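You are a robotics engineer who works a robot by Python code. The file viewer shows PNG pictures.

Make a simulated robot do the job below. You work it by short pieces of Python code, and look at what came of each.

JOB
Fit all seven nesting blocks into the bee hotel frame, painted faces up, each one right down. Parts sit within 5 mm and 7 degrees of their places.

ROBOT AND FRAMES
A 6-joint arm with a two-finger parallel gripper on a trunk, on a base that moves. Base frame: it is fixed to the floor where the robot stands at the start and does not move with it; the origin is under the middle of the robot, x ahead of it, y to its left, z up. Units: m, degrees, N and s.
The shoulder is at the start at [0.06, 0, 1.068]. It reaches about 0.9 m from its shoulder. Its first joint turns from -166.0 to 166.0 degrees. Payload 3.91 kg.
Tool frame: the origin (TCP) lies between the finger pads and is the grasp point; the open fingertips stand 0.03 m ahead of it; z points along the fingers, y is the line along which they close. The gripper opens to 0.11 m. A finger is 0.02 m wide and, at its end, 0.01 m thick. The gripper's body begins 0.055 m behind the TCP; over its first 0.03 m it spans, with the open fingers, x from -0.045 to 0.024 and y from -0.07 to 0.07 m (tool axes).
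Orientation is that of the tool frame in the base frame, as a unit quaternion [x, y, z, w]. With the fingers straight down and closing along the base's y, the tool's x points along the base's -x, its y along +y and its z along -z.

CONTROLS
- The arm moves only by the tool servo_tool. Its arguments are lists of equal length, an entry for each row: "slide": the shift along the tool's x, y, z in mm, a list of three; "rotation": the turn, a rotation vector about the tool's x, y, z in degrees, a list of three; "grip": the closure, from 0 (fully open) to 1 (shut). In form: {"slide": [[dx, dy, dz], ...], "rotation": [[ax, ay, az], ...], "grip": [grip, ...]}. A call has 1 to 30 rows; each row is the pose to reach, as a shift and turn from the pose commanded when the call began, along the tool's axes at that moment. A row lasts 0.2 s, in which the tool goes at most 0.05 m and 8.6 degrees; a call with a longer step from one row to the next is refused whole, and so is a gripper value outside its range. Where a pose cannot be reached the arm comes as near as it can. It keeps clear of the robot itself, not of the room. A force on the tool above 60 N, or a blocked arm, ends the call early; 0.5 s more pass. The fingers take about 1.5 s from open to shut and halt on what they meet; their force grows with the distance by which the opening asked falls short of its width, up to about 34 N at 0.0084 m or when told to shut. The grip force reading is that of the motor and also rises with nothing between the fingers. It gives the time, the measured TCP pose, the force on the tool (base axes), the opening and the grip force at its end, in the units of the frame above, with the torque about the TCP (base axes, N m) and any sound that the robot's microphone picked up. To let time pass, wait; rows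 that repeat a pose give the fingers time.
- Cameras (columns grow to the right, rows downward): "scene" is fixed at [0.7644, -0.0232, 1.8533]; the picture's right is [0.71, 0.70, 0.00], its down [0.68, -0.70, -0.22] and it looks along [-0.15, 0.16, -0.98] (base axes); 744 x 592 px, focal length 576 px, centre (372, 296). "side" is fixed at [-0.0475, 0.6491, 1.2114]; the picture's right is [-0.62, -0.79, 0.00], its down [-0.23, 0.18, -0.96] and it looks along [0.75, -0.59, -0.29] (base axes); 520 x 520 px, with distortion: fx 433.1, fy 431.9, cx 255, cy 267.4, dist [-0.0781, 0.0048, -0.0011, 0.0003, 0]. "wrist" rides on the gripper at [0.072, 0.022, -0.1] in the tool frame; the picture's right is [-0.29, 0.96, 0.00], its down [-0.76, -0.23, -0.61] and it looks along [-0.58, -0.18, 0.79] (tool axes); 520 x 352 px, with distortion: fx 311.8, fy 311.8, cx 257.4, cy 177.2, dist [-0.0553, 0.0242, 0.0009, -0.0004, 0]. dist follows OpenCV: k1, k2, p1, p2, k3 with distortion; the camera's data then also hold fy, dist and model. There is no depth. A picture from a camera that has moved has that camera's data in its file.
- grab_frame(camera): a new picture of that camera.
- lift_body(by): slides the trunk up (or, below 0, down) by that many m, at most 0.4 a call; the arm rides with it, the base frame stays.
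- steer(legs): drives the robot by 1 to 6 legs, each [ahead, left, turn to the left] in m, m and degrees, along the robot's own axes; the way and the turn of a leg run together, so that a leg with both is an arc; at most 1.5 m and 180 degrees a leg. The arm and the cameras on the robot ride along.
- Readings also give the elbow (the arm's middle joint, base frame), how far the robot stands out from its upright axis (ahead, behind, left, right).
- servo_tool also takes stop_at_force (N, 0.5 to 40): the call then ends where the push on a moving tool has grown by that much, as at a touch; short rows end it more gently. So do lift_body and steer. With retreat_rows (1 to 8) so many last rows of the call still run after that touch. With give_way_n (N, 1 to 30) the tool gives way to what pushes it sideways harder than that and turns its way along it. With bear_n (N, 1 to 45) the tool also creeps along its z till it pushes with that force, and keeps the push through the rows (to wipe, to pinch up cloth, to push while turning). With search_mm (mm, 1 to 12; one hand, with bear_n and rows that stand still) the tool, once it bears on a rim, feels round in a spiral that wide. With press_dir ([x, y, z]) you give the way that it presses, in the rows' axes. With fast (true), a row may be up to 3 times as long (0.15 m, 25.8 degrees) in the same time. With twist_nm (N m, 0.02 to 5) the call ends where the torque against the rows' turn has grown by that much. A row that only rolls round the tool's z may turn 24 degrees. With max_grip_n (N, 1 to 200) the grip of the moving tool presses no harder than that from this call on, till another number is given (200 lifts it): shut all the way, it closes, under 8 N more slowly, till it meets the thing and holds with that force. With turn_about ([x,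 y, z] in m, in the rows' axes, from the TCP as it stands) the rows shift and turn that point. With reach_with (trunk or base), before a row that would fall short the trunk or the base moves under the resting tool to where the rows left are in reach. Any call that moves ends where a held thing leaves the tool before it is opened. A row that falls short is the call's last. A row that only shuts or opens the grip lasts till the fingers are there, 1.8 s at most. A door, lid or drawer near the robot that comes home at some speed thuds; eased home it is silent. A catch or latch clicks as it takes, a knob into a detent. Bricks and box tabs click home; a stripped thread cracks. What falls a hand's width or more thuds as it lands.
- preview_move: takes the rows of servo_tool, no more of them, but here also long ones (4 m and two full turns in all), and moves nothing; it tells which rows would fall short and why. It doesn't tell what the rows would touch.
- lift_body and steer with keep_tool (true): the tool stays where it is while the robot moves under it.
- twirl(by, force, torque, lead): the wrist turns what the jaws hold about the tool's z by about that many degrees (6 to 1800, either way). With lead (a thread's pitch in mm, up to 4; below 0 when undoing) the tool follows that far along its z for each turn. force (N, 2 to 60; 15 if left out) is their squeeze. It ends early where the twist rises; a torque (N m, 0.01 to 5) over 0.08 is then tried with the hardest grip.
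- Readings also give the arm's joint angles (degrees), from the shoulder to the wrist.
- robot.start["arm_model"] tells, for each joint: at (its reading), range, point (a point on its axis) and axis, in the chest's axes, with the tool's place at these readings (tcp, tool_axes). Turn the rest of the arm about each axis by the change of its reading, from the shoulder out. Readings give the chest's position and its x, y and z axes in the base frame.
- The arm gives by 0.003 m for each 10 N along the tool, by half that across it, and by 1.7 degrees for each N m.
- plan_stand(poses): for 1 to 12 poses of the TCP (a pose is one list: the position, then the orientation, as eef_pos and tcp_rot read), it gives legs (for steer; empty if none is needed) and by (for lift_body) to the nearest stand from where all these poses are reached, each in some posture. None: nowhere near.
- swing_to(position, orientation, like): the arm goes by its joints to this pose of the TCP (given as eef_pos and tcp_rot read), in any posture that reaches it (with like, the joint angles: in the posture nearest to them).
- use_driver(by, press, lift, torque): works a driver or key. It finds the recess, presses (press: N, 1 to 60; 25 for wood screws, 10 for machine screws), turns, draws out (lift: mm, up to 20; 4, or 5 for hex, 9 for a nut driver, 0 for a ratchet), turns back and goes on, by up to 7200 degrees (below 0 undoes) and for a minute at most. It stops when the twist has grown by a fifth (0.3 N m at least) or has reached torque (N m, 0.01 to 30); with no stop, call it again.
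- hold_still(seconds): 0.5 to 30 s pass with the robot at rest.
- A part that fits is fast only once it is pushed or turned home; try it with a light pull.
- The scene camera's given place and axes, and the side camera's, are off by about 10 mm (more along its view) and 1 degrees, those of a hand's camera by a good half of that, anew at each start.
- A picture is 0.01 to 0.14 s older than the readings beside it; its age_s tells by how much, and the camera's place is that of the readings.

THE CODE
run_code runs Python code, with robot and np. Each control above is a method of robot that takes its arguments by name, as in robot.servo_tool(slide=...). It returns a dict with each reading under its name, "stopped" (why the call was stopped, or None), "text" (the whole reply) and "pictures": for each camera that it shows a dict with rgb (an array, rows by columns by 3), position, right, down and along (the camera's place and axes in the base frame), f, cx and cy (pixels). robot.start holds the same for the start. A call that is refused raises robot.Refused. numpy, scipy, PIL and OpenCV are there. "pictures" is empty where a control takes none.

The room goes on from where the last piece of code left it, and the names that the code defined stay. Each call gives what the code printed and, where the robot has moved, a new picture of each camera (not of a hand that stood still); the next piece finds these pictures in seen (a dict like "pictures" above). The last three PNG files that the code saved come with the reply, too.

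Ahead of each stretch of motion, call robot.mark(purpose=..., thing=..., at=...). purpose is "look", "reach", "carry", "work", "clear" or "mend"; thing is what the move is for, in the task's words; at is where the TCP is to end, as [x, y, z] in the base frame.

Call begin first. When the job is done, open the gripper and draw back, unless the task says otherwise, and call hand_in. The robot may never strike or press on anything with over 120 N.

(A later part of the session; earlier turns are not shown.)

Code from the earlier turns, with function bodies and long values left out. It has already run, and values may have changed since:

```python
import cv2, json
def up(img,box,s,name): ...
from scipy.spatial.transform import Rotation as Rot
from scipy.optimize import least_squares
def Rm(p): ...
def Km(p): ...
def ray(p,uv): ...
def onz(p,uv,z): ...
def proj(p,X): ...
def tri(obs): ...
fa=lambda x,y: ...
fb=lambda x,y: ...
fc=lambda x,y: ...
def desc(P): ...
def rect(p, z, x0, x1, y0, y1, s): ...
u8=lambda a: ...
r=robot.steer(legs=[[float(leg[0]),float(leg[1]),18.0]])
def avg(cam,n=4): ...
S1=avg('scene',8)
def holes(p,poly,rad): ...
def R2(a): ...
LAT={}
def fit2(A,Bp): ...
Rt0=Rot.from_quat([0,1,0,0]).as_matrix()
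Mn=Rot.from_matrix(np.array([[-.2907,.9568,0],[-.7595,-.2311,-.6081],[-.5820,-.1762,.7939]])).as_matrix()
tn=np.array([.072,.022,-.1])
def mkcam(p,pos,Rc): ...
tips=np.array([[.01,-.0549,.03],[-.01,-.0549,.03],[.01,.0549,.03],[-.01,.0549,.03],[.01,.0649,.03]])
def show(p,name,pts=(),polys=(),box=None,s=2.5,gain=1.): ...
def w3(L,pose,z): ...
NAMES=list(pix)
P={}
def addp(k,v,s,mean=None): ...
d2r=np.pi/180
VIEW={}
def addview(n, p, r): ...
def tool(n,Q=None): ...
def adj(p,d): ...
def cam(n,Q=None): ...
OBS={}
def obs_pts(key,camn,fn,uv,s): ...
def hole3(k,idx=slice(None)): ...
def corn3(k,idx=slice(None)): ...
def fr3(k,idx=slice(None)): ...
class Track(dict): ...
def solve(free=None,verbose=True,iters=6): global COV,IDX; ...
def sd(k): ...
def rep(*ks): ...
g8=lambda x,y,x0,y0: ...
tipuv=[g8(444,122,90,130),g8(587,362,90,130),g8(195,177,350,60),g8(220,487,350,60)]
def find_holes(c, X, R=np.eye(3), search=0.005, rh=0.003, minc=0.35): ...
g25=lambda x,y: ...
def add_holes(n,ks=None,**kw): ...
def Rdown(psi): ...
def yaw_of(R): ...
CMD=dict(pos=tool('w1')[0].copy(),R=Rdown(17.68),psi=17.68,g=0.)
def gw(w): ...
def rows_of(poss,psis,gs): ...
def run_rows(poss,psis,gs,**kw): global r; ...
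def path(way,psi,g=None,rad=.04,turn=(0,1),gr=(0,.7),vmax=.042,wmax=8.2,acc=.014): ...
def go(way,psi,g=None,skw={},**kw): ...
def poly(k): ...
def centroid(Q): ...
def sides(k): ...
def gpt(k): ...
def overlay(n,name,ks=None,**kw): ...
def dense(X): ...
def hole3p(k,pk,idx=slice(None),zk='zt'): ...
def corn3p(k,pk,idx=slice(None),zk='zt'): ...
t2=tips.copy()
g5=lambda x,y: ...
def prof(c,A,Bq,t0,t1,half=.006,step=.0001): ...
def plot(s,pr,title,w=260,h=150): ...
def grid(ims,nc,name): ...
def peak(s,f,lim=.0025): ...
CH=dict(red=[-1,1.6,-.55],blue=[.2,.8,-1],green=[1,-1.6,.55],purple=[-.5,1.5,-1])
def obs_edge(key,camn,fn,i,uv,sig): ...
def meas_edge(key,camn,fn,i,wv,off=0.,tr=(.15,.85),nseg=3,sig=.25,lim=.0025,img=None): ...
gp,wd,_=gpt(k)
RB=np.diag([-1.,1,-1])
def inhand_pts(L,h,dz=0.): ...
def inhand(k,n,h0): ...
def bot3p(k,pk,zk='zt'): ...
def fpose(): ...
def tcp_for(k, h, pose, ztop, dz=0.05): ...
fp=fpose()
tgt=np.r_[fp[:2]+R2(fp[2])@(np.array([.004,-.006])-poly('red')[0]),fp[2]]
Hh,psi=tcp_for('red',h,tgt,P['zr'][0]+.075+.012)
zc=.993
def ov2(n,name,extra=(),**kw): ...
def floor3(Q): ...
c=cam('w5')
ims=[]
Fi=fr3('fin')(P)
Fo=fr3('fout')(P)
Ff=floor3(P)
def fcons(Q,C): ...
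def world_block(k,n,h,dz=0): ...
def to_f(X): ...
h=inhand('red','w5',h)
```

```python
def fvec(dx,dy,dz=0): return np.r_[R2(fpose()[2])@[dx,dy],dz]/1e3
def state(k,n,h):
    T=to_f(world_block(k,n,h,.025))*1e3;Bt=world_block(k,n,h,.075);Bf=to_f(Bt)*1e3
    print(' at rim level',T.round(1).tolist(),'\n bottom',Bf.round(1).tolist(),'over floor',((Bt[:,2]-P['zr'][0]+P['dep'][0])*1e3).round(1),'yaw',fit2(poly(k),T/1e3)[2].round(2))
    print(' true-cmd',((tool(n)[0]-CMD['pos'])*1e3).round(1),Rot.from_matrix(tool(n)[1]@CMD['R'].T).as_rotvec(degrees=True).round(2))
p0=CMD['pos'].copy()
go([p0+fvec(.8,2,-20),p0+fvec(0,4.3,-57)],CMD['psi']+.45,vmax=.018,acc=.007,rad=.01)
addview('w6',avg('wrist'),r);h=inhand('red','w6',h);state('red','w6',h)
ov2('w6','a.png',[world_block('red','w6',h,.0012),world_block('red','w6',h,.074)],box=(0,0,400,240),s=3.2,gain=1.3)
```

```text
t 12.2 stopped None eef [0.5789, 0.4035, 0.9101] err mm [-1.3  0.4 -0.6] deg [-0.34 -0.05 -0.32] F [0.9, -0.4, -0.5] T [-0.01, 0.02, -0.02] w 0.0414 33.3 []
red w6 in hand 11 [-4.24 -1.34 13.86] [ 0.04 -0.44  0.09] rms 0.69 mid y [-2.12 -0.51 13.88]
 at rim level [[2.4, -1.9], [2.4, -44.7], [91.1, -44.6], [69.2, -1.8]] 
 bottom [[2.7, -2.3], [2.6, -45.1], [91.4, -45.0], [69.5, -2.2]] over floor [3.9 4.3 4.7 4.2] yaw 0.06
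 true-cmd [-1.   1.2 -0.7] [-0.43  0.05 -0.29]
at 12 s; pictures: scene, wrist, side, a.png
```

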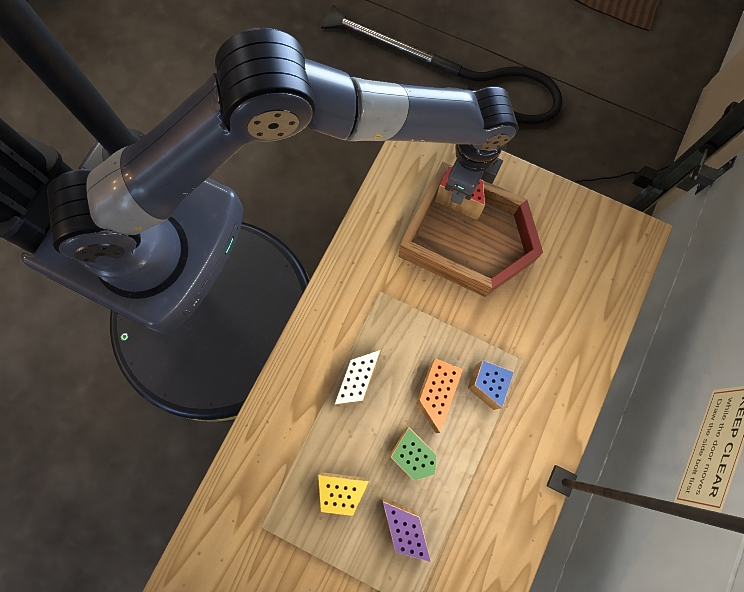

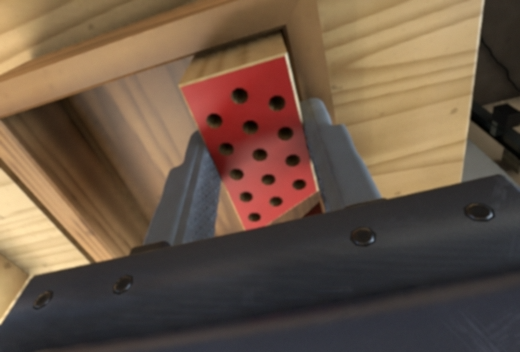

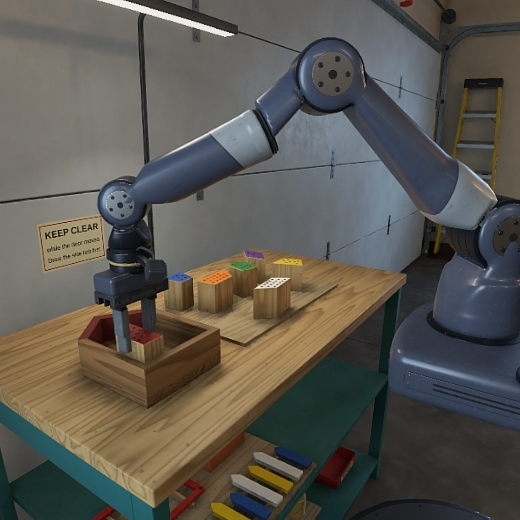

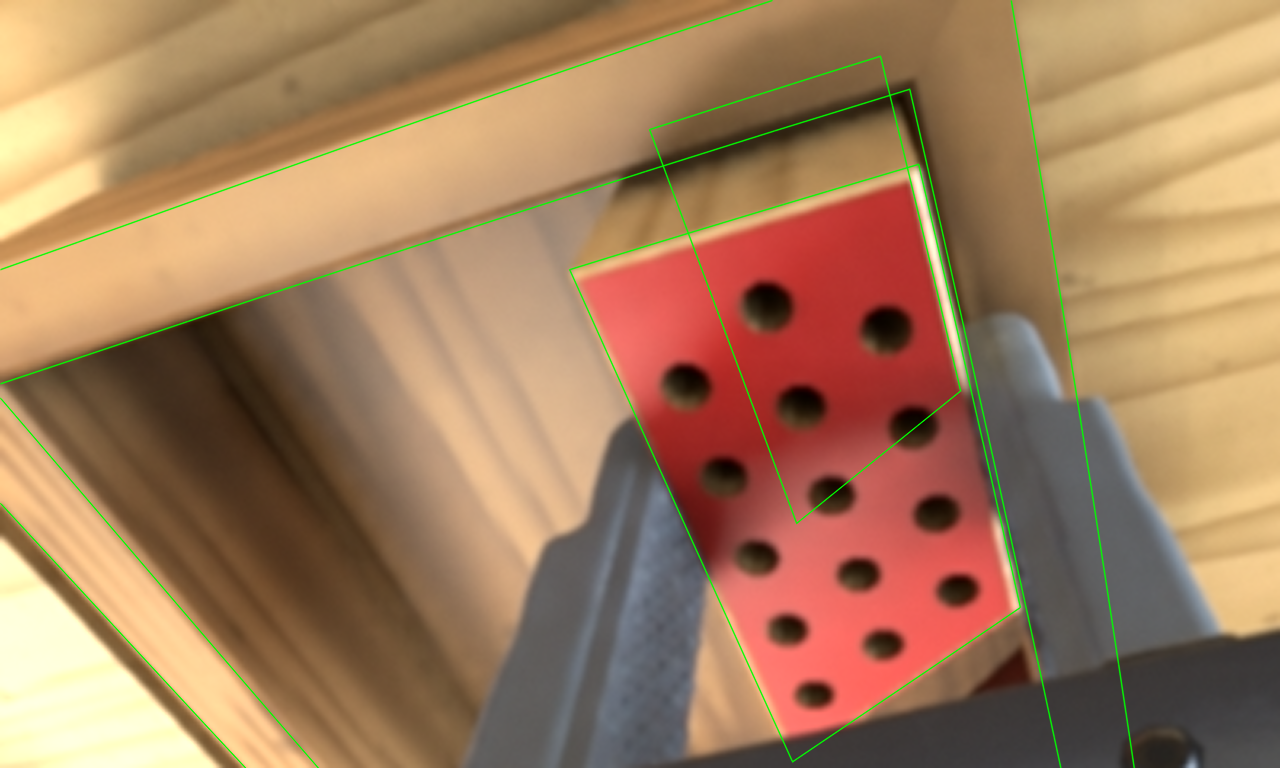

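```python
c=cam('w6');ims=[]
Fi=fr3('fin')(P);Fo=fr3('fout')(P);Ff=floor3(P)
for (cc,X,i,t0,t1,nm) in [(c,Fi,0,.02,.25,'i0a'),(c,Fi,0,.4,.6,'i0b'),(c,Fi,0,.72,.9,'i0c'),(c,Fi,1,.1,.3,'i1a'),(c,Fi,1,.3,.6,'i1b'),(c,Fi,4,.93,.99,'i4a'),(c,Fi,4,.8,.9,'i4b'),(c,Fo,4,.75,.9,'o4'),(c,Fo,1,.3,.6,'o1'),(c,Fo,0,.3,.85,'o0')]:
    o=prof(cc,X[i],X[(i+1)%len(X)],t0,t1,.004)
    if o: ims.append(plot(o[0],o[1],nm,320,230))
grid(ims,4,'b.png')
print(meas_edge('w6e_fin0','w6',fr3('fin'),0,[1,0,0],tr=(.68,.93),sig=.4),meas_edge('w6e_fin0b','w6',fr3('fin'),0,[1,0,0],tr=(.02,.25),sig=.5),meas_edge('w6e_fin4','w6',fr3('fin'),4,[1,1,1],tr=(.93,.995),nseg=2,sig=.5),
 meas_edge('w6e_fout4','w6',fr3('fout'),4,[0,1,1],tr=(.72,.92),sig=.6,lim=.003),meas_edge('w6e_fout1','w6',fr3('fout'),1,[0,1,1],tr=(.35,.55),nseg=3,sig=.8,lim=.0015))
solve(verbose='w6');rep('zr','dep','wall','v_w6','wrist');print(*desc(fr3('fin')(P)));h=inhand('red','w6',h);state('red','w6',h)
ov2('w6','a.png',[world_block('red','w6',h,.0012),world_block('red','w6',h,.029)],box=(230,0,350,120),s=8,gain=1.5)
# layout
from scipy.optimize import linprog
def offs(Q,d):
    E=np.roll(Q,-1,0)-Q;E/=np.linalg.norm(E,axis=1,keepdims=True);N=np.c_[E[:,1],-E[:,0]];Np=np.roll(N,1,0)
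    return Q+d*(N+Np)/(1+(N*Np).sum(1))[:,None]
EXTRA=dict(white=.00035,yellow=.00045,orange=.00025)
def tpoly(k): return offs(poly(k),EXTRA.get(k,0))
def gap(A,Bq):
    g=-9
    for X,Y in((A,Bq),(Bq,A)):
        E=np.roll(X,-1,0)-X;E/=np.linalg.norm(E,axis=1,keepdims=True);N=np.c_[E[:,1],-E[:,0]]
        g=max(g,max(((Y-x)@n).min() for x,n in zip(X,N)))
    return g
def wallgaps(A):
    X=to_f(P['fin'].reshape(-1,2));E=np.roll(X,-1,0)-X;E/=np.linalg.norm(E,axis=1,keepdims=True);N=-np.c_[E[:,1],-E[:,0]]
    return np.array([((A-x)@n).min() for x,n in zip(X,N)])
L0=dict(red=(.042,-.023),white=(.118,-.022),blue=(.03,-.071),yellow=(.089,-.073),green=(.155,-.072),orange=(.045,-.125),purple=(.135,-.127))
ADJ=[('red','white'),('blue','yellow'),('yellow','green'),('orange','purple'),('red','blue'),('red','yellow'),('white','yellow'),('white','green'),('orange','blue'),('orange','yellow'),('purple','yellow'),('purple','green')]
WAD=dict(red=[0,4],white=[3,4],blue=[0],green=[2,3],orange=[0,1],purple=[1,2])
def allg(x):
    Pl={k:tpoly(k)+x[2*i:2*i+2] for i,k in enumerate(L0)}
    return np.r_[[gap(Pl[a],Pl[b]) for a,b in ADJ],np.concatenate([wallgaps(Pl[k])[v] for k,v in WAD.items()])]*1e3
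s=least_squares(lambda x:allg(x)-x[-1],np.r_[np.ravel(list(L0.values())),1.],x_scale=[1e-3]*14+[1]);print(allg(s.x).round(2))
LAY={k:s.x[2*i:2*i+2] for i,k in enumerate(L0)};print({k:(v*1e3).round(1).tolist() for k,v in LAY.items()})
```

```text
[0.4, 0.5, 0.7] [1.1, 1.2, 1.3] [0.9, 0.8] [-0.1, 0.1, 0.1] []
{'w6e_fin0': 0.8, 'w6e_fin0b': 1.0, 'w6e_fin4': 1.0, 'w6e_fout4': 0.8}
zr [0.8665] +- [0.0006]
dep [0.0501] +- [0.0008]
wall [0.0152] +- [0.0002]
v_w6 [ 0.0005 -0.0002  0.0002  0.0003 -0.0001 -0.0012] +- [0.0004 0.0004 0.0005 0.0017 0.0017 0.0015]
wrist [-0.0034  0.0038  0.0014 -0.0132 -0.0169 -0.0023] +- [0.0003 0.0002 0.0003 0.0014 0.0014 0.0012]
L [152.5 156.6  95.5  87.4 147.8] ang [ 90.   90.  118.4 113.2 128.4] dir [ -72.4   17.6   79.2  146.  -162.4] A 27048
red w6 in hand 11 [-4.25 -1.36 13.88] [ 0.02 -0.43  0.08] rms 0.69 mid y [-2.13 -0.52 13.89]
 at rim level [[3.4, -2.5], [3.2, -45.3], [91.9, -45.5], [70.2, -2.7]] 
 bottom [[3.6, -2.9], [3.4, -45.7], [92.2, -45.9], [70.4, -3.0]] over floor [4.6 4.9 5.3 4.9] yaw -0.13
 true-cmd [-0.5  1.  -0.5] [-0.42  0.04 -0.36]
[0.63 0.4  0.41 0.48 0.6  0.79 0.76 0.86 0.67 0.66 0.77 0.55 0.63 0.76 0.64 0.99 0.41 0.78 0.18 0.51 0.79 0.67 0.49]
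{'red': [42.0, -23.0], 'white': [121.8, -22.2], 'blue': [30.6, -70.5], 'yellow': [90.0, -72.1], 'green': [158.8, -71.2], 'orange': [45.7, -125.4], 'purple': [136.6, -127.3]}
at 12 s; pictures: b.png, a.png
```

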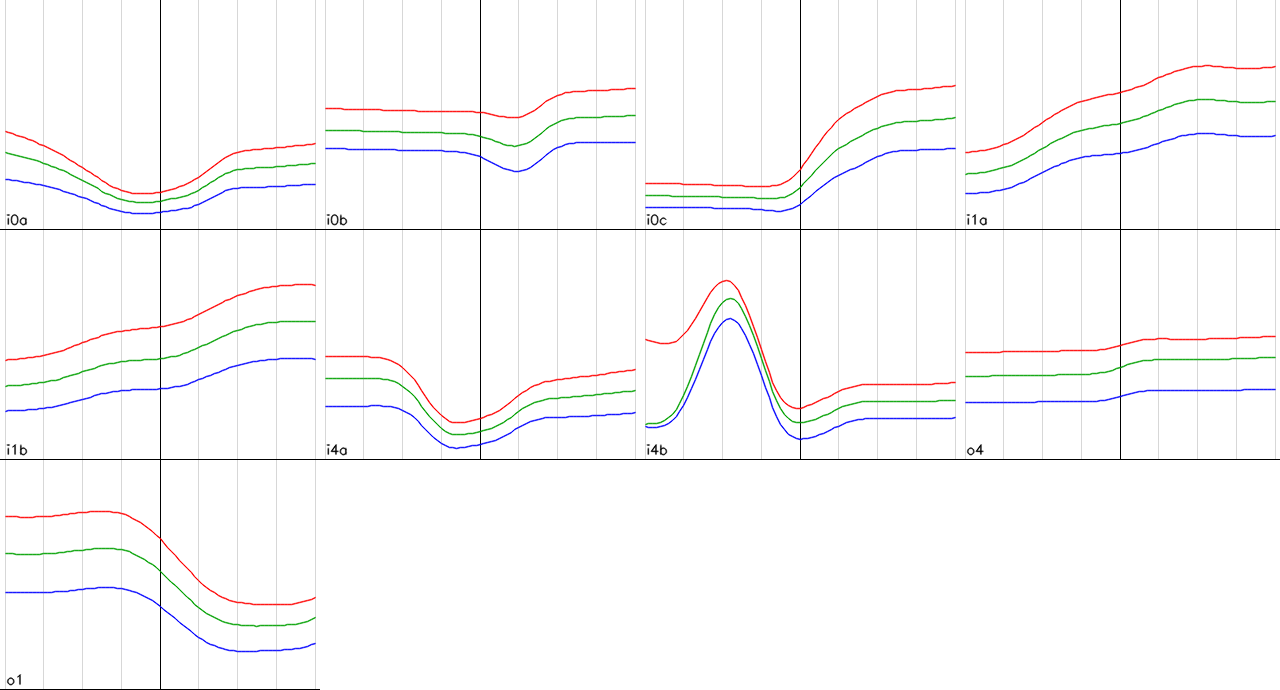

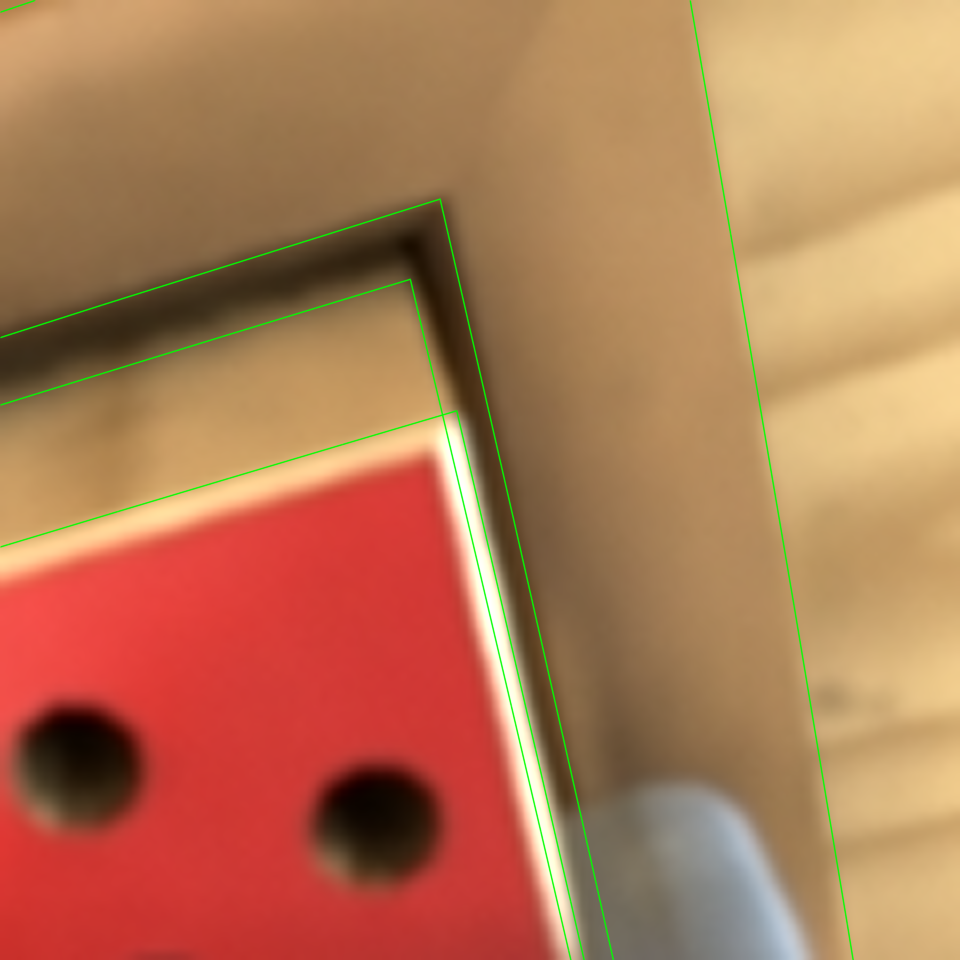

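```python
p0=CMD['pos'].copy();ps=CMD['psi']+.13
run_rows([p0+fvec(-1.7,1.4,-1),p0+fvec(-3.1,2.6,-2.5),p0+fvec(-3.1,2.6,-4),p0+fvec(-3.1,2.6,-5.3),p0+fvec(-3.1,2.6,-6.5)],[ps]*5,[1]*5,stop_at_force=6)
addview('w7',avg('wrist'),r);h=inhand('red','w7',h);state('red','w7',h)
def frame_shift(img,ref=None):
    ref=S1['rgb'] if ref is None else ref;c=dict(cam('scene'));out=[]
    for key,i,wv in[('fout',1,[-1,-1,-1]),('fout',3,[0,1,0]),('fout',0,[-1,1,0]),('fin',2,[1,.5,.3])]:
        X=fr3(key)(P);o=[]
        for t0,t1 in((.1,.45),(.55,.9)):
            d=[]
            for im in(ref,img):
                c['rgb']=im;s,pr,*_=prof(c,X[i],X[(i+1)%5],t0,t1);d.append(peak(s,pr@np.array(wv,float),.004)[0])
            o.append(round(float(d[1]-d[0])*1e3,2))
        out.append((key,i,o))
    print('frame shift',out)
frame_shift(avg('scene')['rgb'])
ov2('w7','a.png',[world_block('red','w7',h,.0012),world_block('red','w7',h,.025)],box=(230,0,350,120),s=8,gain=1.5)
```

```text
t 14.2 stopped stopped in row 5: the force on the tool changed by as much as was asked; the commanded pose now lies on the row's line, as far along as the tool got eef [0.5775, 0.405, 0.9058] err mm [1.  0.4 1.6] deg [-0.53 -0.32 -0.56] F [4.7, -1.5, 0.6] T [-0.1, -0.11, -0.13] w 0.0414 33.8 []
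clock: 14.2
eef_pos: [0.5775, 0.405, 0.9058]
tcp_rot: [-0.152, 0.988, -0.005, 0.002]
force: [4.7, -1.5, 0.6]
wrist_torque: [-0.1, -0.11, -0.13]
width: 0.0414
grasp_force: 33.8
joint angles: [-39.1, 57.6, 0.0, 58.8, -0.5, 63.7, 39.5]
elbow: [0.4157, 0.1597, 1.2883]
joints allow a turn about the tool's z of: [130.0, -210.0]
trunk travel left (down, up): [-0.508, 0.082]
robot x, y, heading: [0.2016, -0.099, 17.7]
stands out: [0.566, 0.296, 0.422, 0.296]
chest position: [0.2016, -0.0965, 1.0679]
chest axes: [[0.9528, 0.3035, -0.0012], [-0.3035, 0.9528, -0.0012], [0.0008, 0.0015, 1.0]]
stopped in row 5: the force on the tool changed by as much as was asked; the commanded pose now lies on the row's line, as far along as the tool got
red w7 in hand 11 [-4.2  -1.35 13.8 ] [-0.   -0.41  0.1 ] rms 0.68 mid y [-2.08 -0.51 13.82]
 at rim level [[2.1, -1.3], [1.8, -44.1], [90.6, -44.4], [68.9, -1.5]] 
 bottom [[2.6, -1.8], [2.3, -44.6], [91.1, -44.9], [69.4, -2.1]] over floor [0.4 0.8 1.6 1. ] yaw -0.23
 true-cmd [ 0.4 -0.1  0.4] [-0.53 -0.31 -0.57]
frame shift [('fout', 1, [0.09, -0.14]), ('fout', 3, [-0.01, -0.0]), ('fout', 0, [0.01, -0.02]), ('fin', 2, [0.18, 0.08])]
at 14 s; pictures: scene, wrist, side, a.png
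```

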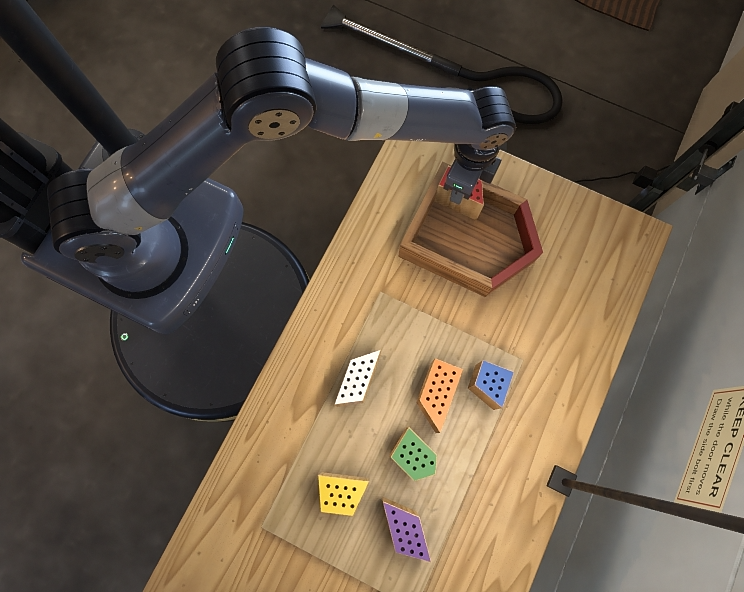

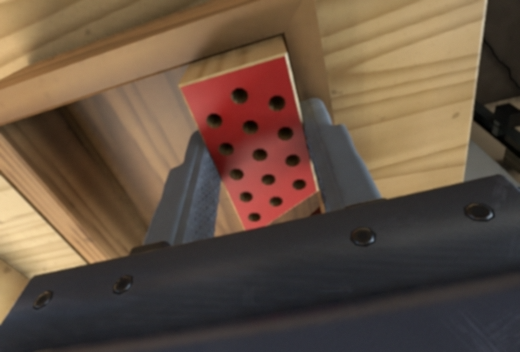

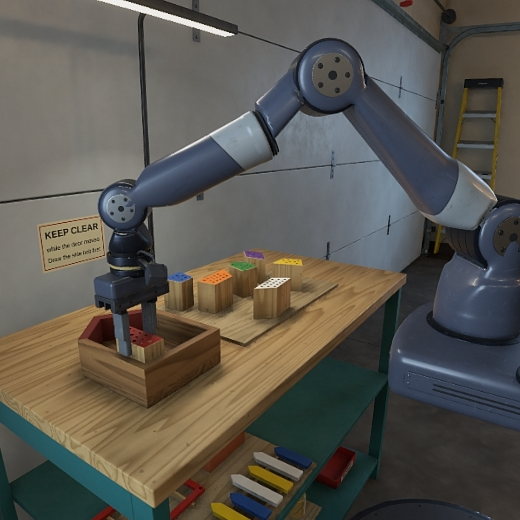

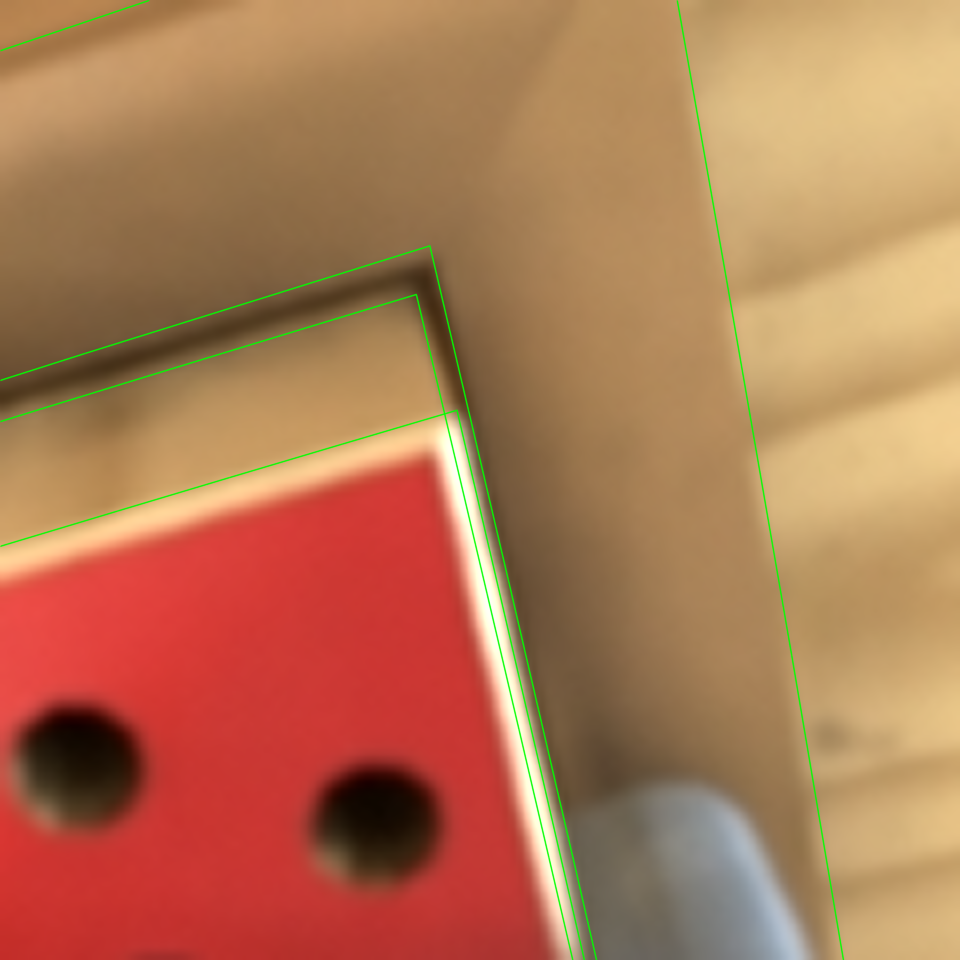

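```python
CMD['pos']=p0+fvec(-3.1,2.6,-5.3)
nv=[7]
def snap():
    nv[0]+=1;n=f'w{nv[0]}';addview(n,avg('wrist'),r);return n
def release(k,w):
    robot.mark(purpose='clear',thing=k+' nesting block',at=(CMD['pos']+[0,0,.04]).round(4).tolist())
    run_rows([CMD['pos']],[CMD['psi']],[gw(w)])
def grasp_pose(k,depth,pk=None):
    pk=pk or 'pose_'+k;return w3(gpt(k)[0][None],P[pk],P['zt'][0]+.03-depth)[0],P[pk][2]
def reach(k,depth,extra=.022,zc=.962):
    G,psi=grasp_pose(k,depth)
    robot.mark(purpose='reach',thing=k+' nesting block',at=G.round(4).tolist())
    go([np.r_[CMD['pos'][:2],zc],np.r_[G[:2],zc],np.r_[G[:2],P['zt'][0]+.03+.022]],psi,gw(gpt(k)[1]+extra),rad=[(.03,.05),(.05,.028)],turn=(.09,.97),gr=(.15,1))
    n=snap();add_holes(n,[x for x in NAMES if x not in PLACED]);return n
PLACED=['red']
release('red',.056)
n=reach('white',.016)
S3=avg('scene',6);frame_shift(S3['rgb'])
overlay(n,'a.png',['white','orange','green','yellow'])
```

```text
t 15.9 stopped None eef [0.5777, 0.4054, 0.9059] err mm [1.2 0.8 0.5] deg [-0.66 -0.22 -0.68] F [-0.1, -0.2, 0.6] T [-0.01, 0.03, -0.03] w 0.0563 0.0 []
t 19.9 stopped None eef [0.681, 0.0257, 0.9338] err mm [-0.   0.2  1.9] deg [ 0.16  0.03 -0.09] F [0.2, 0.9, 0.2] T [-0.04, 0.02, -0.03] w 0.0632 0.1 []
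w8 white 15 [2.25 5.56]
w8 orange 15 [2.02 3.85]
w8 blue 4 [1.74 2.85]
frame shift [('fout', 1, [0.0, -0.09]), ('fout', 3, [0.0, -0.0]), ('fout', 0, [0.14, 0.05]), ('fin', 2, [-0.07, -0.1])]
at 20 s; pictures: scene, wrist, side, a.png
```

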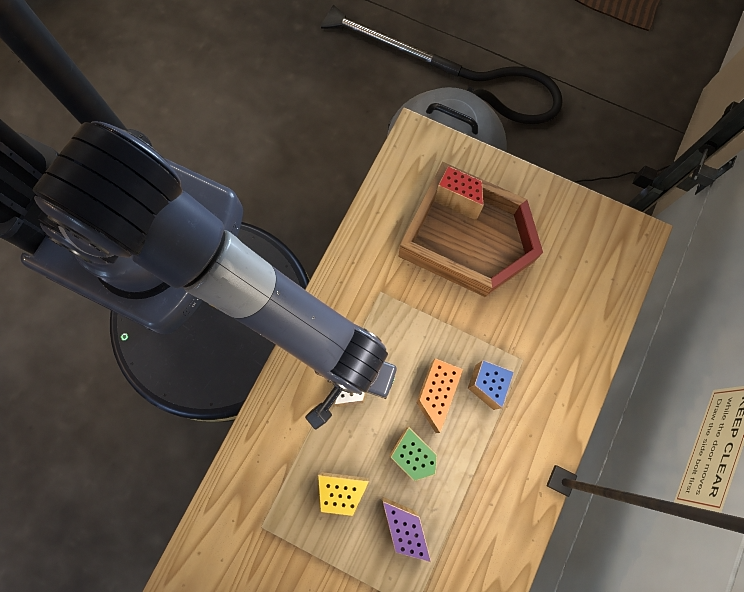

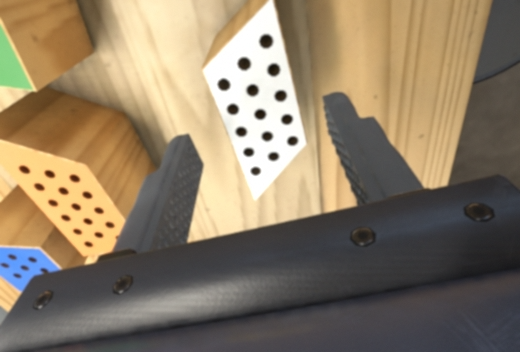

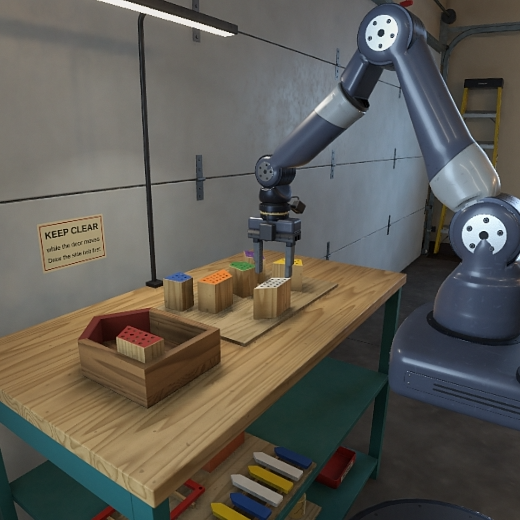

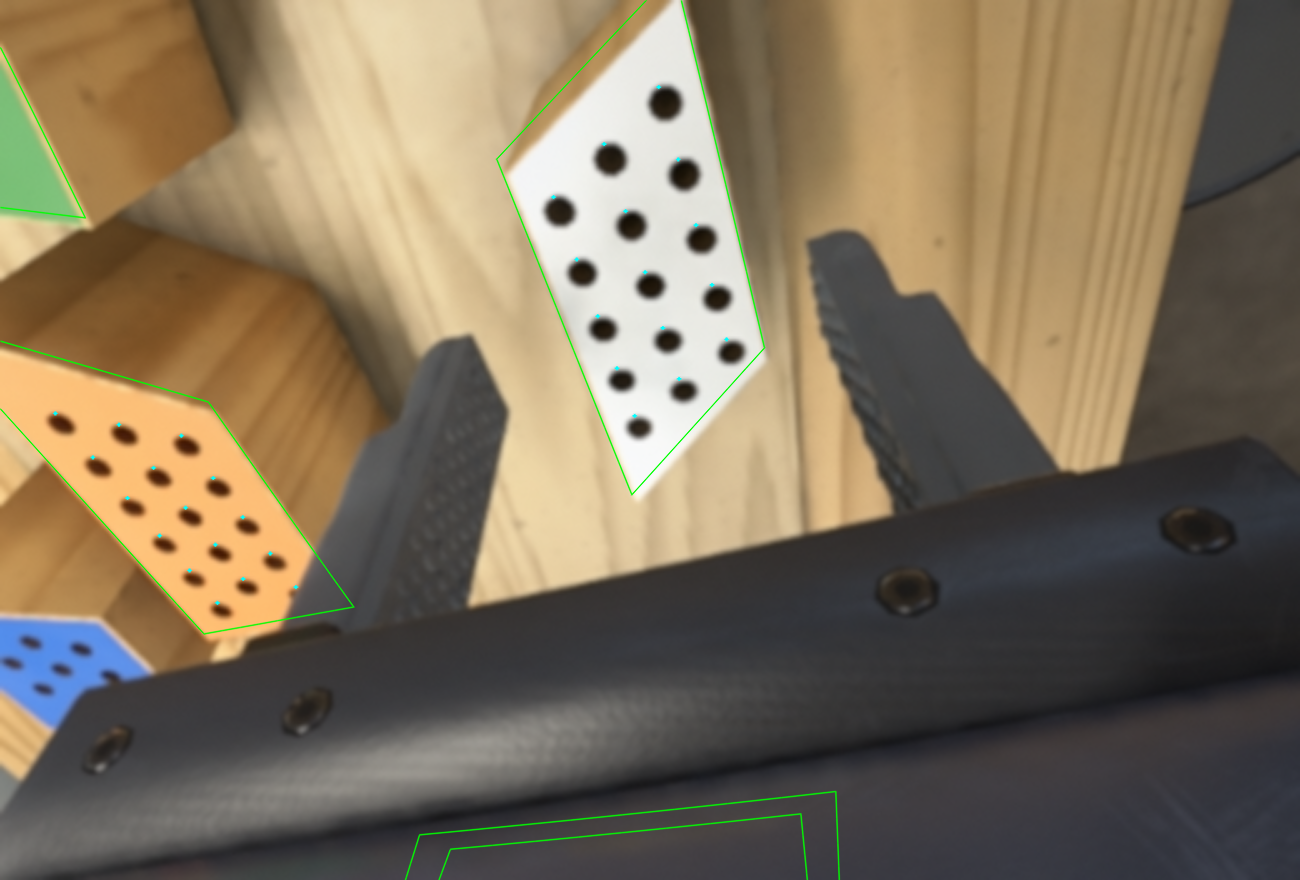

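```python
addp('fing',[0,0,0],[.002,.001,.001])
obs_pts('tips0','tool',lambda Q:tips[:4]+Q['fing'],tipuv,.5)
obs_pts('tips2','tool',lambda Q:t2[[0,1,2]]+Q['fing'],[g5(238,366),g5(320,527),g5(917,178)],.6)
addp('zp',[.8915],.003)
def placed_scene(k,img,guess=None,search=.005):
    fp=fpose();g=np.r_[fp[:2]+R2(fp[2])@LAY[k],fp[2]] if guess is None else guess
    addp('in_'+k,g,[.01,.01,5]);c=dict(cam('scene'));c['rgb']=img
    uv=holes(c,proj(c,corn3p(k,'in_'+k,zk='zp')(P)),1.9);q=proj(c,hole3p(k,'in_'+k,zk='zp')(P))
    D_=np.linalg.norm(q[:,None]-uv[None],axis=2);ii=[i for i in range(len(q)) if D_[i].min()<2.5];uv=uv[D_[ii].argmin(1)]
    obs_pts('Sin_'+k,'scene',hole3p(k,'in_'+k,ii,'zp'),uv,.08);print(k,'scene holes',len(ii),'of',len(q))
def pose_f(k): p=P['in_'+k];return np.r_[to_f(p[:2]),p[2]-fpose()[2]]
def poly_f(k,pose=None): pose=pose_f(k) if pose is None else pose;return tpoly(k)@R2(pose[2]).T+pose[:2]
placed_scene('red',S3['rgb'])
solve(verbose='h_');rep('fing','wrist','zt','zr','zp',*['v_'+x for x in VIEW]);print(pose_f('red'),(poly_f('red')*1e3).round(1));print(*desc(fr3('fin')(P)))
for n_ in VIEW:
    v=VIEW[n_];p=v['p'];print(n_,((p['position']-Rm(p).T@Mn@tn-np.array(v['r']['eef_pos']))*1e3).round(2),Rot.from_matrix(Rm(p).T@Mn@Rot.from_quat(v['r']['tcp_rot']).as_matrix().T).as_rotvec(degrees=True).round(2))
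```

```text
red scene holes 11 of 14
{'Sh_red': 0.4, 'Sh_white': 0.7, 'Sh_orange': 0.5, 'Sh_blue': 0.4, 'Sh_green': 0.5, 'Sh_yellow': 0.4, 'Sh_purple': 0.5, 'w1h_yellow': 0.4, 'w1h_white': 0.3, 'w1h_green': 0.4, 'w2h_white': 0.3, 'w2h_orange': 0.4, 'w2h_red': 0.3, 'w3h_red': 0.9, 'w8h_white': 0.3, 'w8h_orange': 0.4, 'w8h_blue': 0.3}
fing [0.0015 0.0009 0.0002] +- [0.0004 0.0004 0.0009]
wrist [-0.0029  0.0023  0.0006 -0.0128 -0.0169 -0.0017] +- [0.0004 0.0007 0.0008 0.0011 0.0012 0.0011]
zt [0.8801] +- [0.001]
zr [0.8665] +- [0.0011]
zp [0.8939] +- [0.0019]
v_w0 [ 0.  0.  0. -0. -0.  0.] +- [0.0005 0.0005 0.0005 0.0017 0.0017 0.0017]
v_w1 [-0.      0.0002  0.0002  0.0003 -0.0017  0.0001] +- [0.0004 0.0004 0.0004 0.0012 0.0013 0.001 ]
v_w2 [-0.0004  0.0005  0.0001  0.0005  0.0006 -0.0009] +- [0.0003 0.0003 0.0003 0.0012 0.0013 0.001 ]
v_w3 [ 0.0006 -0.      0.0007 -0.0001  0.001   0.0009] +- [0.0003 0.0003 0.0003 0.0016 0.0015 0.0013]
v_w4 [0. 0. 0. 0. 0. 0.] +- [0.0005 0.0005 0.0005 0.0017 0.0017 0.0017]
v_w5 [-0.0007 -0.0003 -0.0003  0.0005  0.0011 -0.0006] +- [0.0004 0.0004 0.0004 0.0017 0.0017 0.0015]
v_w6 [ 0.0005 -0.0002  0.0002  0.0003 -0.0001 -0.0013] +- [0.0003 0.0003 0.0005 0.0017 0.0017 0.0015]
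v_w7 [0. 0. 0. 0. 0. 0.] +- [0.0005 0.0005 0.0005 0.0017 0.0017 0.0017]
v_w8 [-0.     -0.0002 -0.001   0.0002 -0.0007  0.0013] +- [0.0005 0.0005 0.0003 0.0013 0.0012 0.0009]
[ 0.04181683 -0.02414604 -0.24846802] [[  0.7  -1.8]
 [  0.4 -44.5]
 [ 89.2 -44.9]
 [ 67.5  -2. ]]
L [152.4 156.6  95.3  87.4 147.7] ang [ 90.   90.  118.4 113.2 128.4] dir [ -72.4   17.6   79.2  146.  -162.4] A 27019
w0 [-0.59  0.24 -0.  ] [ 0.02 -0.01 -0.  ]
w1 [ 0.09  1.87 -0.4 ] [ 0.07 -0.1  -0.18]
w2 [ 1.2   1.29 -1.17] [-0.02 -0.05  0.04]
w3 [ 0.35  0.48 -0.14] [ 0.08 -0.01 -0.07]
w4 [0.3  1.41 0.44] [0.03 0.1  0.12]
w5 [-0.09  0.58 -0.68] [-0.05  0.03  0.06]
w6 [ 0.6   1.44 -0.14] [-0.14  0.15  0.05]
w7 [ 0.81 -0.27  0.78] [ 0.01  0.02 -0.01]
w8 [-0.52  1.68  0.45] [-0.12  0.02  0.02]
at 20 s; pictures: none, as the robot has not moved
```

```python
HAND={}
def grasp(k,n,depth):
    G,psi=grasp_pose(k,depth);t,R=tool(n);e=t-CMD['pos'];e[2]=0;dy=(yaw_of(R)-CMD['psi']+180)%360-180
    go([G-e],psi-dy,vmax=.02,acc=.009)
    n=snap();gp=gpt(k)[0];h=inhand(k,n,[gp[0],-gp[1],.03-depth,0,0,0])
    mid=inhand_pts(gp[None],h)[0]
    if r['stopped'] or abs(mid[1])>.003 or abs(mid[0])>.005: print('NOT closing');return n,h
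    n0,h0=n,h
    run_rows([CMD['pos']],[CMD['psi']],[1.])
    n=snap();HAND[k]=inhand(k,n,h);return n0,h0
n0,h0=grasp('white','w8',.016)
def hand_edges(k,n,h,name='b.png'):
    c=dict(cam('tool'));c['rgb']=VIEW[n]['p']['rgb'];Rb=cv2.Rodrigues(h[3:])[0]@RB
    cb=mkcam(c,(c['position']-h[:3])@Rb,Rm(c)@Rb);X=np.c_[poly(k),np.zeros(len(poly(k)))];ims=[]
    for i in range(len(X)):
        for t0,t1 in((.1,.4),(.6,.9)):
            o=prof(cb,X[i],X[(i+1)%len(X)],t0,t1,.003)
            ims.append(plot(o[0],o[1],f'{k}{i} {t0}',320,230) if o else np.full((230,320,3),255,np.uint8))
    grid(ims,4,name);show(cb,'a.png',[],[proj(cb,dense(X-[0,0,d])) for d in(.0012,.074)],box=(130,0,400,250),s=4,gain=1.1);return cb
cb=hand_edges('white',n0,h0)
```

```text
t 21.2 stopped None eef [0.6783, 0.026, 0.8954] err mm [-1.4  0.7  1.3] deg [ 0.16  0.03 -0.08] F [0.2, 0.5, -0.1] T [0.0, 0.0, 0.0] w 0.0632 0.1 []
white w9 in hand 15 [ 1.55  0.04 14.7 ] [0.12 0.07 0.  ] rms 0.27 mid y [ 1.1  -0.05 14.7 ]
t 22.4 stopped None eef [0.6791, 0.0263, 0.8947] err mm [-0.6  1.   0.6] deg [ 0.12  0.19 -0.08] F [-0.2, 0.0, 1.1] T [0.03, -0.06, 0.01] w 0.0418 33.8 []
white w10 in hand 14 [ 1.49  0.46 15.19] [0.07 0.11 0.  ] rms 0.53 mid y [ 1.05  0.37 15.19]
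at 22 s; pictures: scene, wrist, side, b.png, a.png
```

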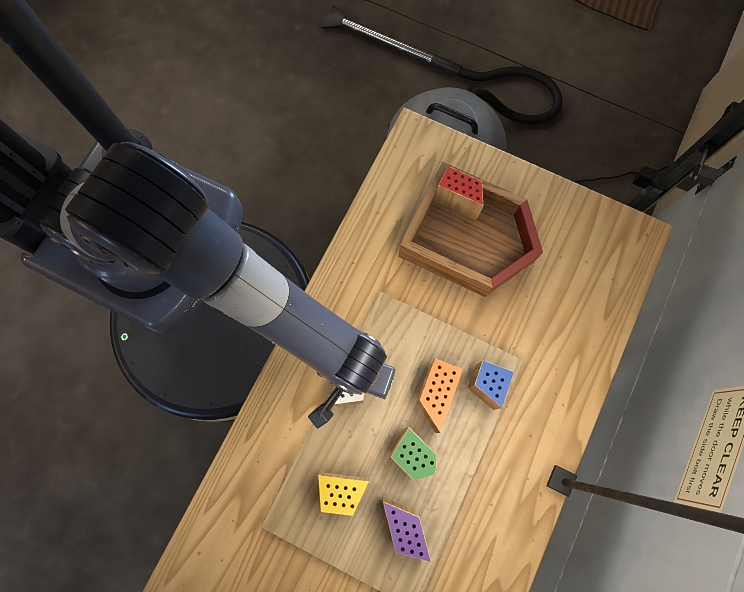

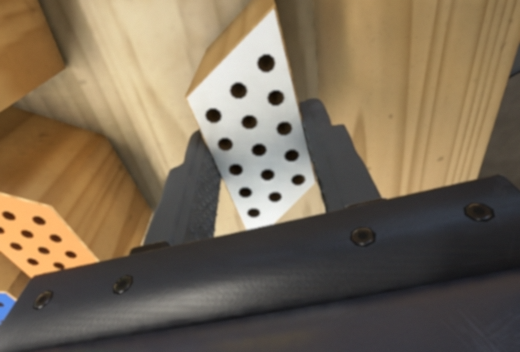

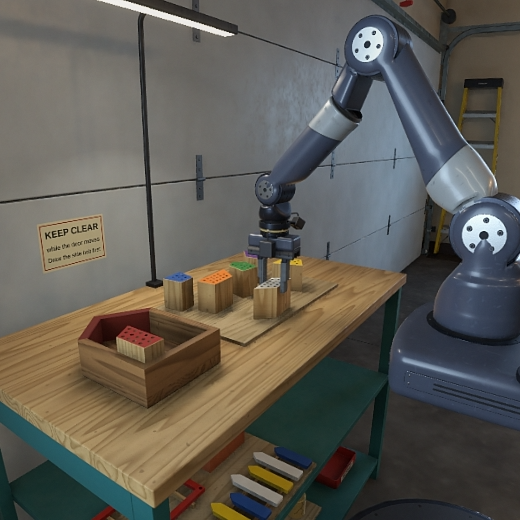

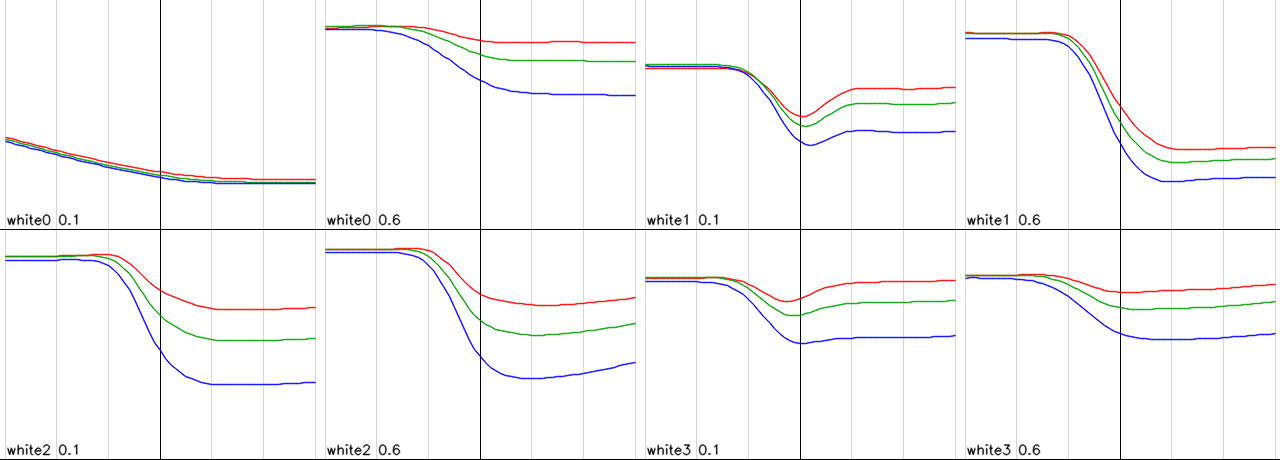

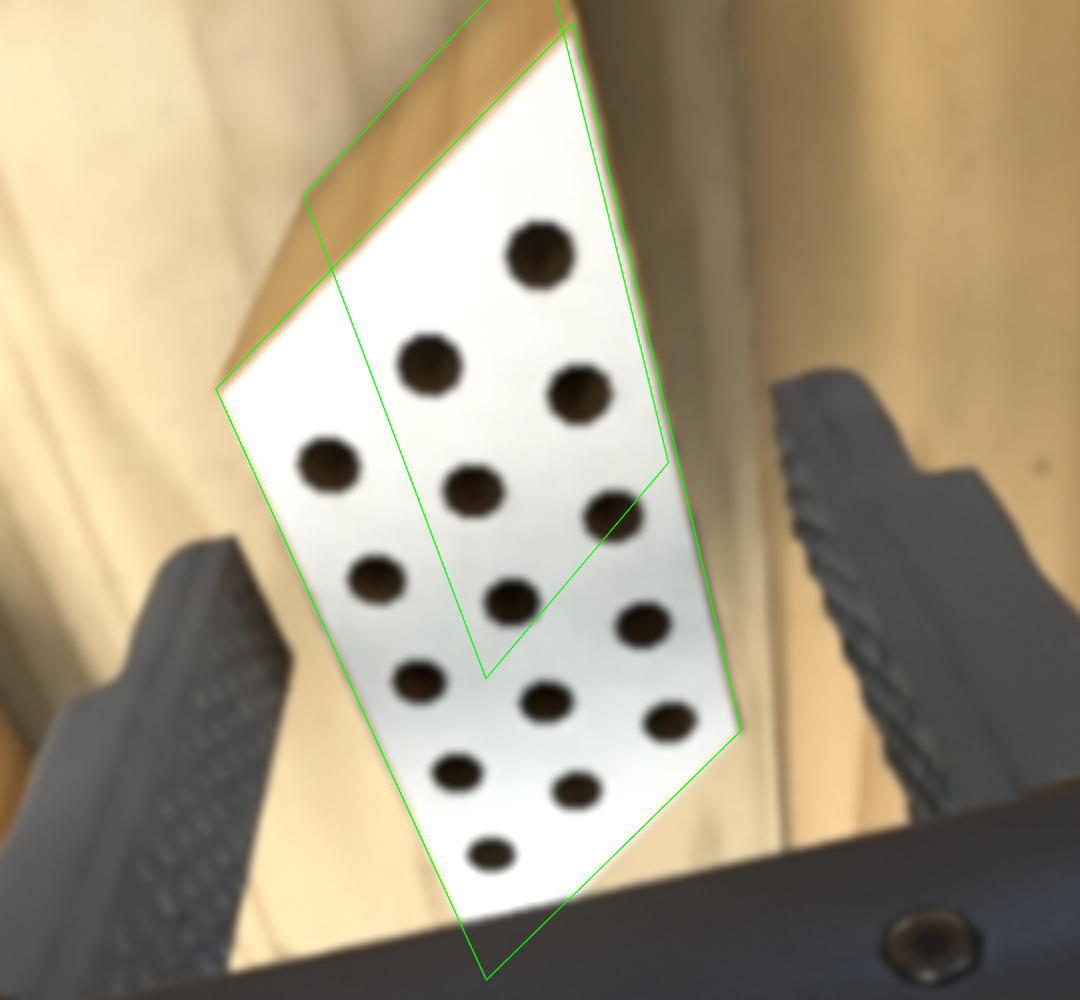

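```python
OBS['zpc']=lambda Q,C:np.array([(Q['zp'][0]-(Q['zr'][0]-Q['dep'][0]+.075))/.001])
def f2w(pose): fp=fpose();return np.r_[fp[:2]+R2(fp[2])@pose[:2],fp[2]+(pose[2] if len(pose)>2 else 0)]
def carry(k,off,clear=.009,via=None):
    h=HAND[k];Hh,psi=tcp_for(k,h,f2w(LAY[k]+np.array(off)/1e3),P['zt'][0]+.0115+.075+clear)
    E,_=tcp_for(k,h,f2w(LAY[k]),P['zt'][0]+.0115)
    robot.mark(purpose='carry',thing=k+' nesting block',at=E.round(4).tolist())
    zc=Hh[2]+.016;L=np.linalg.norm(Hh[:2]-CMD['pos'][:2])+.11
    go([np.r_[CMD['pos'][:2],zc],np.r_[Hh[:2],zc],Hh],psi,rad=[(.036,.05),(.05,.016)],turn=(.08/L,.97))
    n=snap();HAND[k]=inhand(k,n,h);return n
def placed_holes(n,search=.005):
    c=cam(n)
    for k in PLACED:
        ii,uv=find_holes(c,hole3p(k,'in_'+k,zk='zp')(P),search=search)
        if len(ii)>=2: obs_pts(n+'in_'+k,n,hole3p(k,'in_'+k,ii,'zp'),uv,.15);print(n,k,len(ii),(uv-proj(c,hole3p(k,'in_'+k,ii,'zp')(P))).mean(0).round(2))
def ov3(n,k=None,name='a.png',dzs=(.0012,.074),**kw):
    ex=[corn3p(x,'in_'+x,zk='zp')(P)-[0,0,.0012] for x in PLACED]
    if k: ex+=[world_block(k,n,HAND[k],d) for d in dzs]
    ov2(n,name,ex,**{**dict(box=(0,0,400,260),s=3.2,gain=1.2),**kw})
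n=carry('white',(11,-17));placed_holes(n);solve(verbose=n);rep('zp','v_'+n);state('white',n,HAND['white']);ov3(n,'white')
```

```text
t 26.6 stopped None eef [0.6723, 0.4188, 0.9911] err mm [-0.5  1.5  0.3] deg [-0.24  0.08  0.08] F [0.3, 0.6, -1.2] T [-0.01, -0.01, 0.01] w 0.0418 34.0 []
white w11 in hand 11 [ 1.29  0.5  15.53] [ 0.3  -0.18  0.02] rms 0.71 mid y [ 0.85  0.41 15.53]
{}
zp [0.8924] +- [0.0014]
v_w11 [0. 0. 0. 0. 0. 0.] +- [0.0005 0.0005 0.0005 0.0017 0.0017 0.0017]
 at rim level [[191.4, -58.7], [158.2, -16.9], [79.8, -17.1], [101.0, -58.9]] 
 bottom [[191.4, -59.1], [158.2, -17.3], [79.8, -17.5], [101.1, -59.3]] over floor [83.7 83.3 83.3 83.7] yaw 0.14
 true-cmd [-1.   1.3  0.2] [-0.24  0.1   0.16]
at 27 s; pictures: scene, wrist, side, a.png
```

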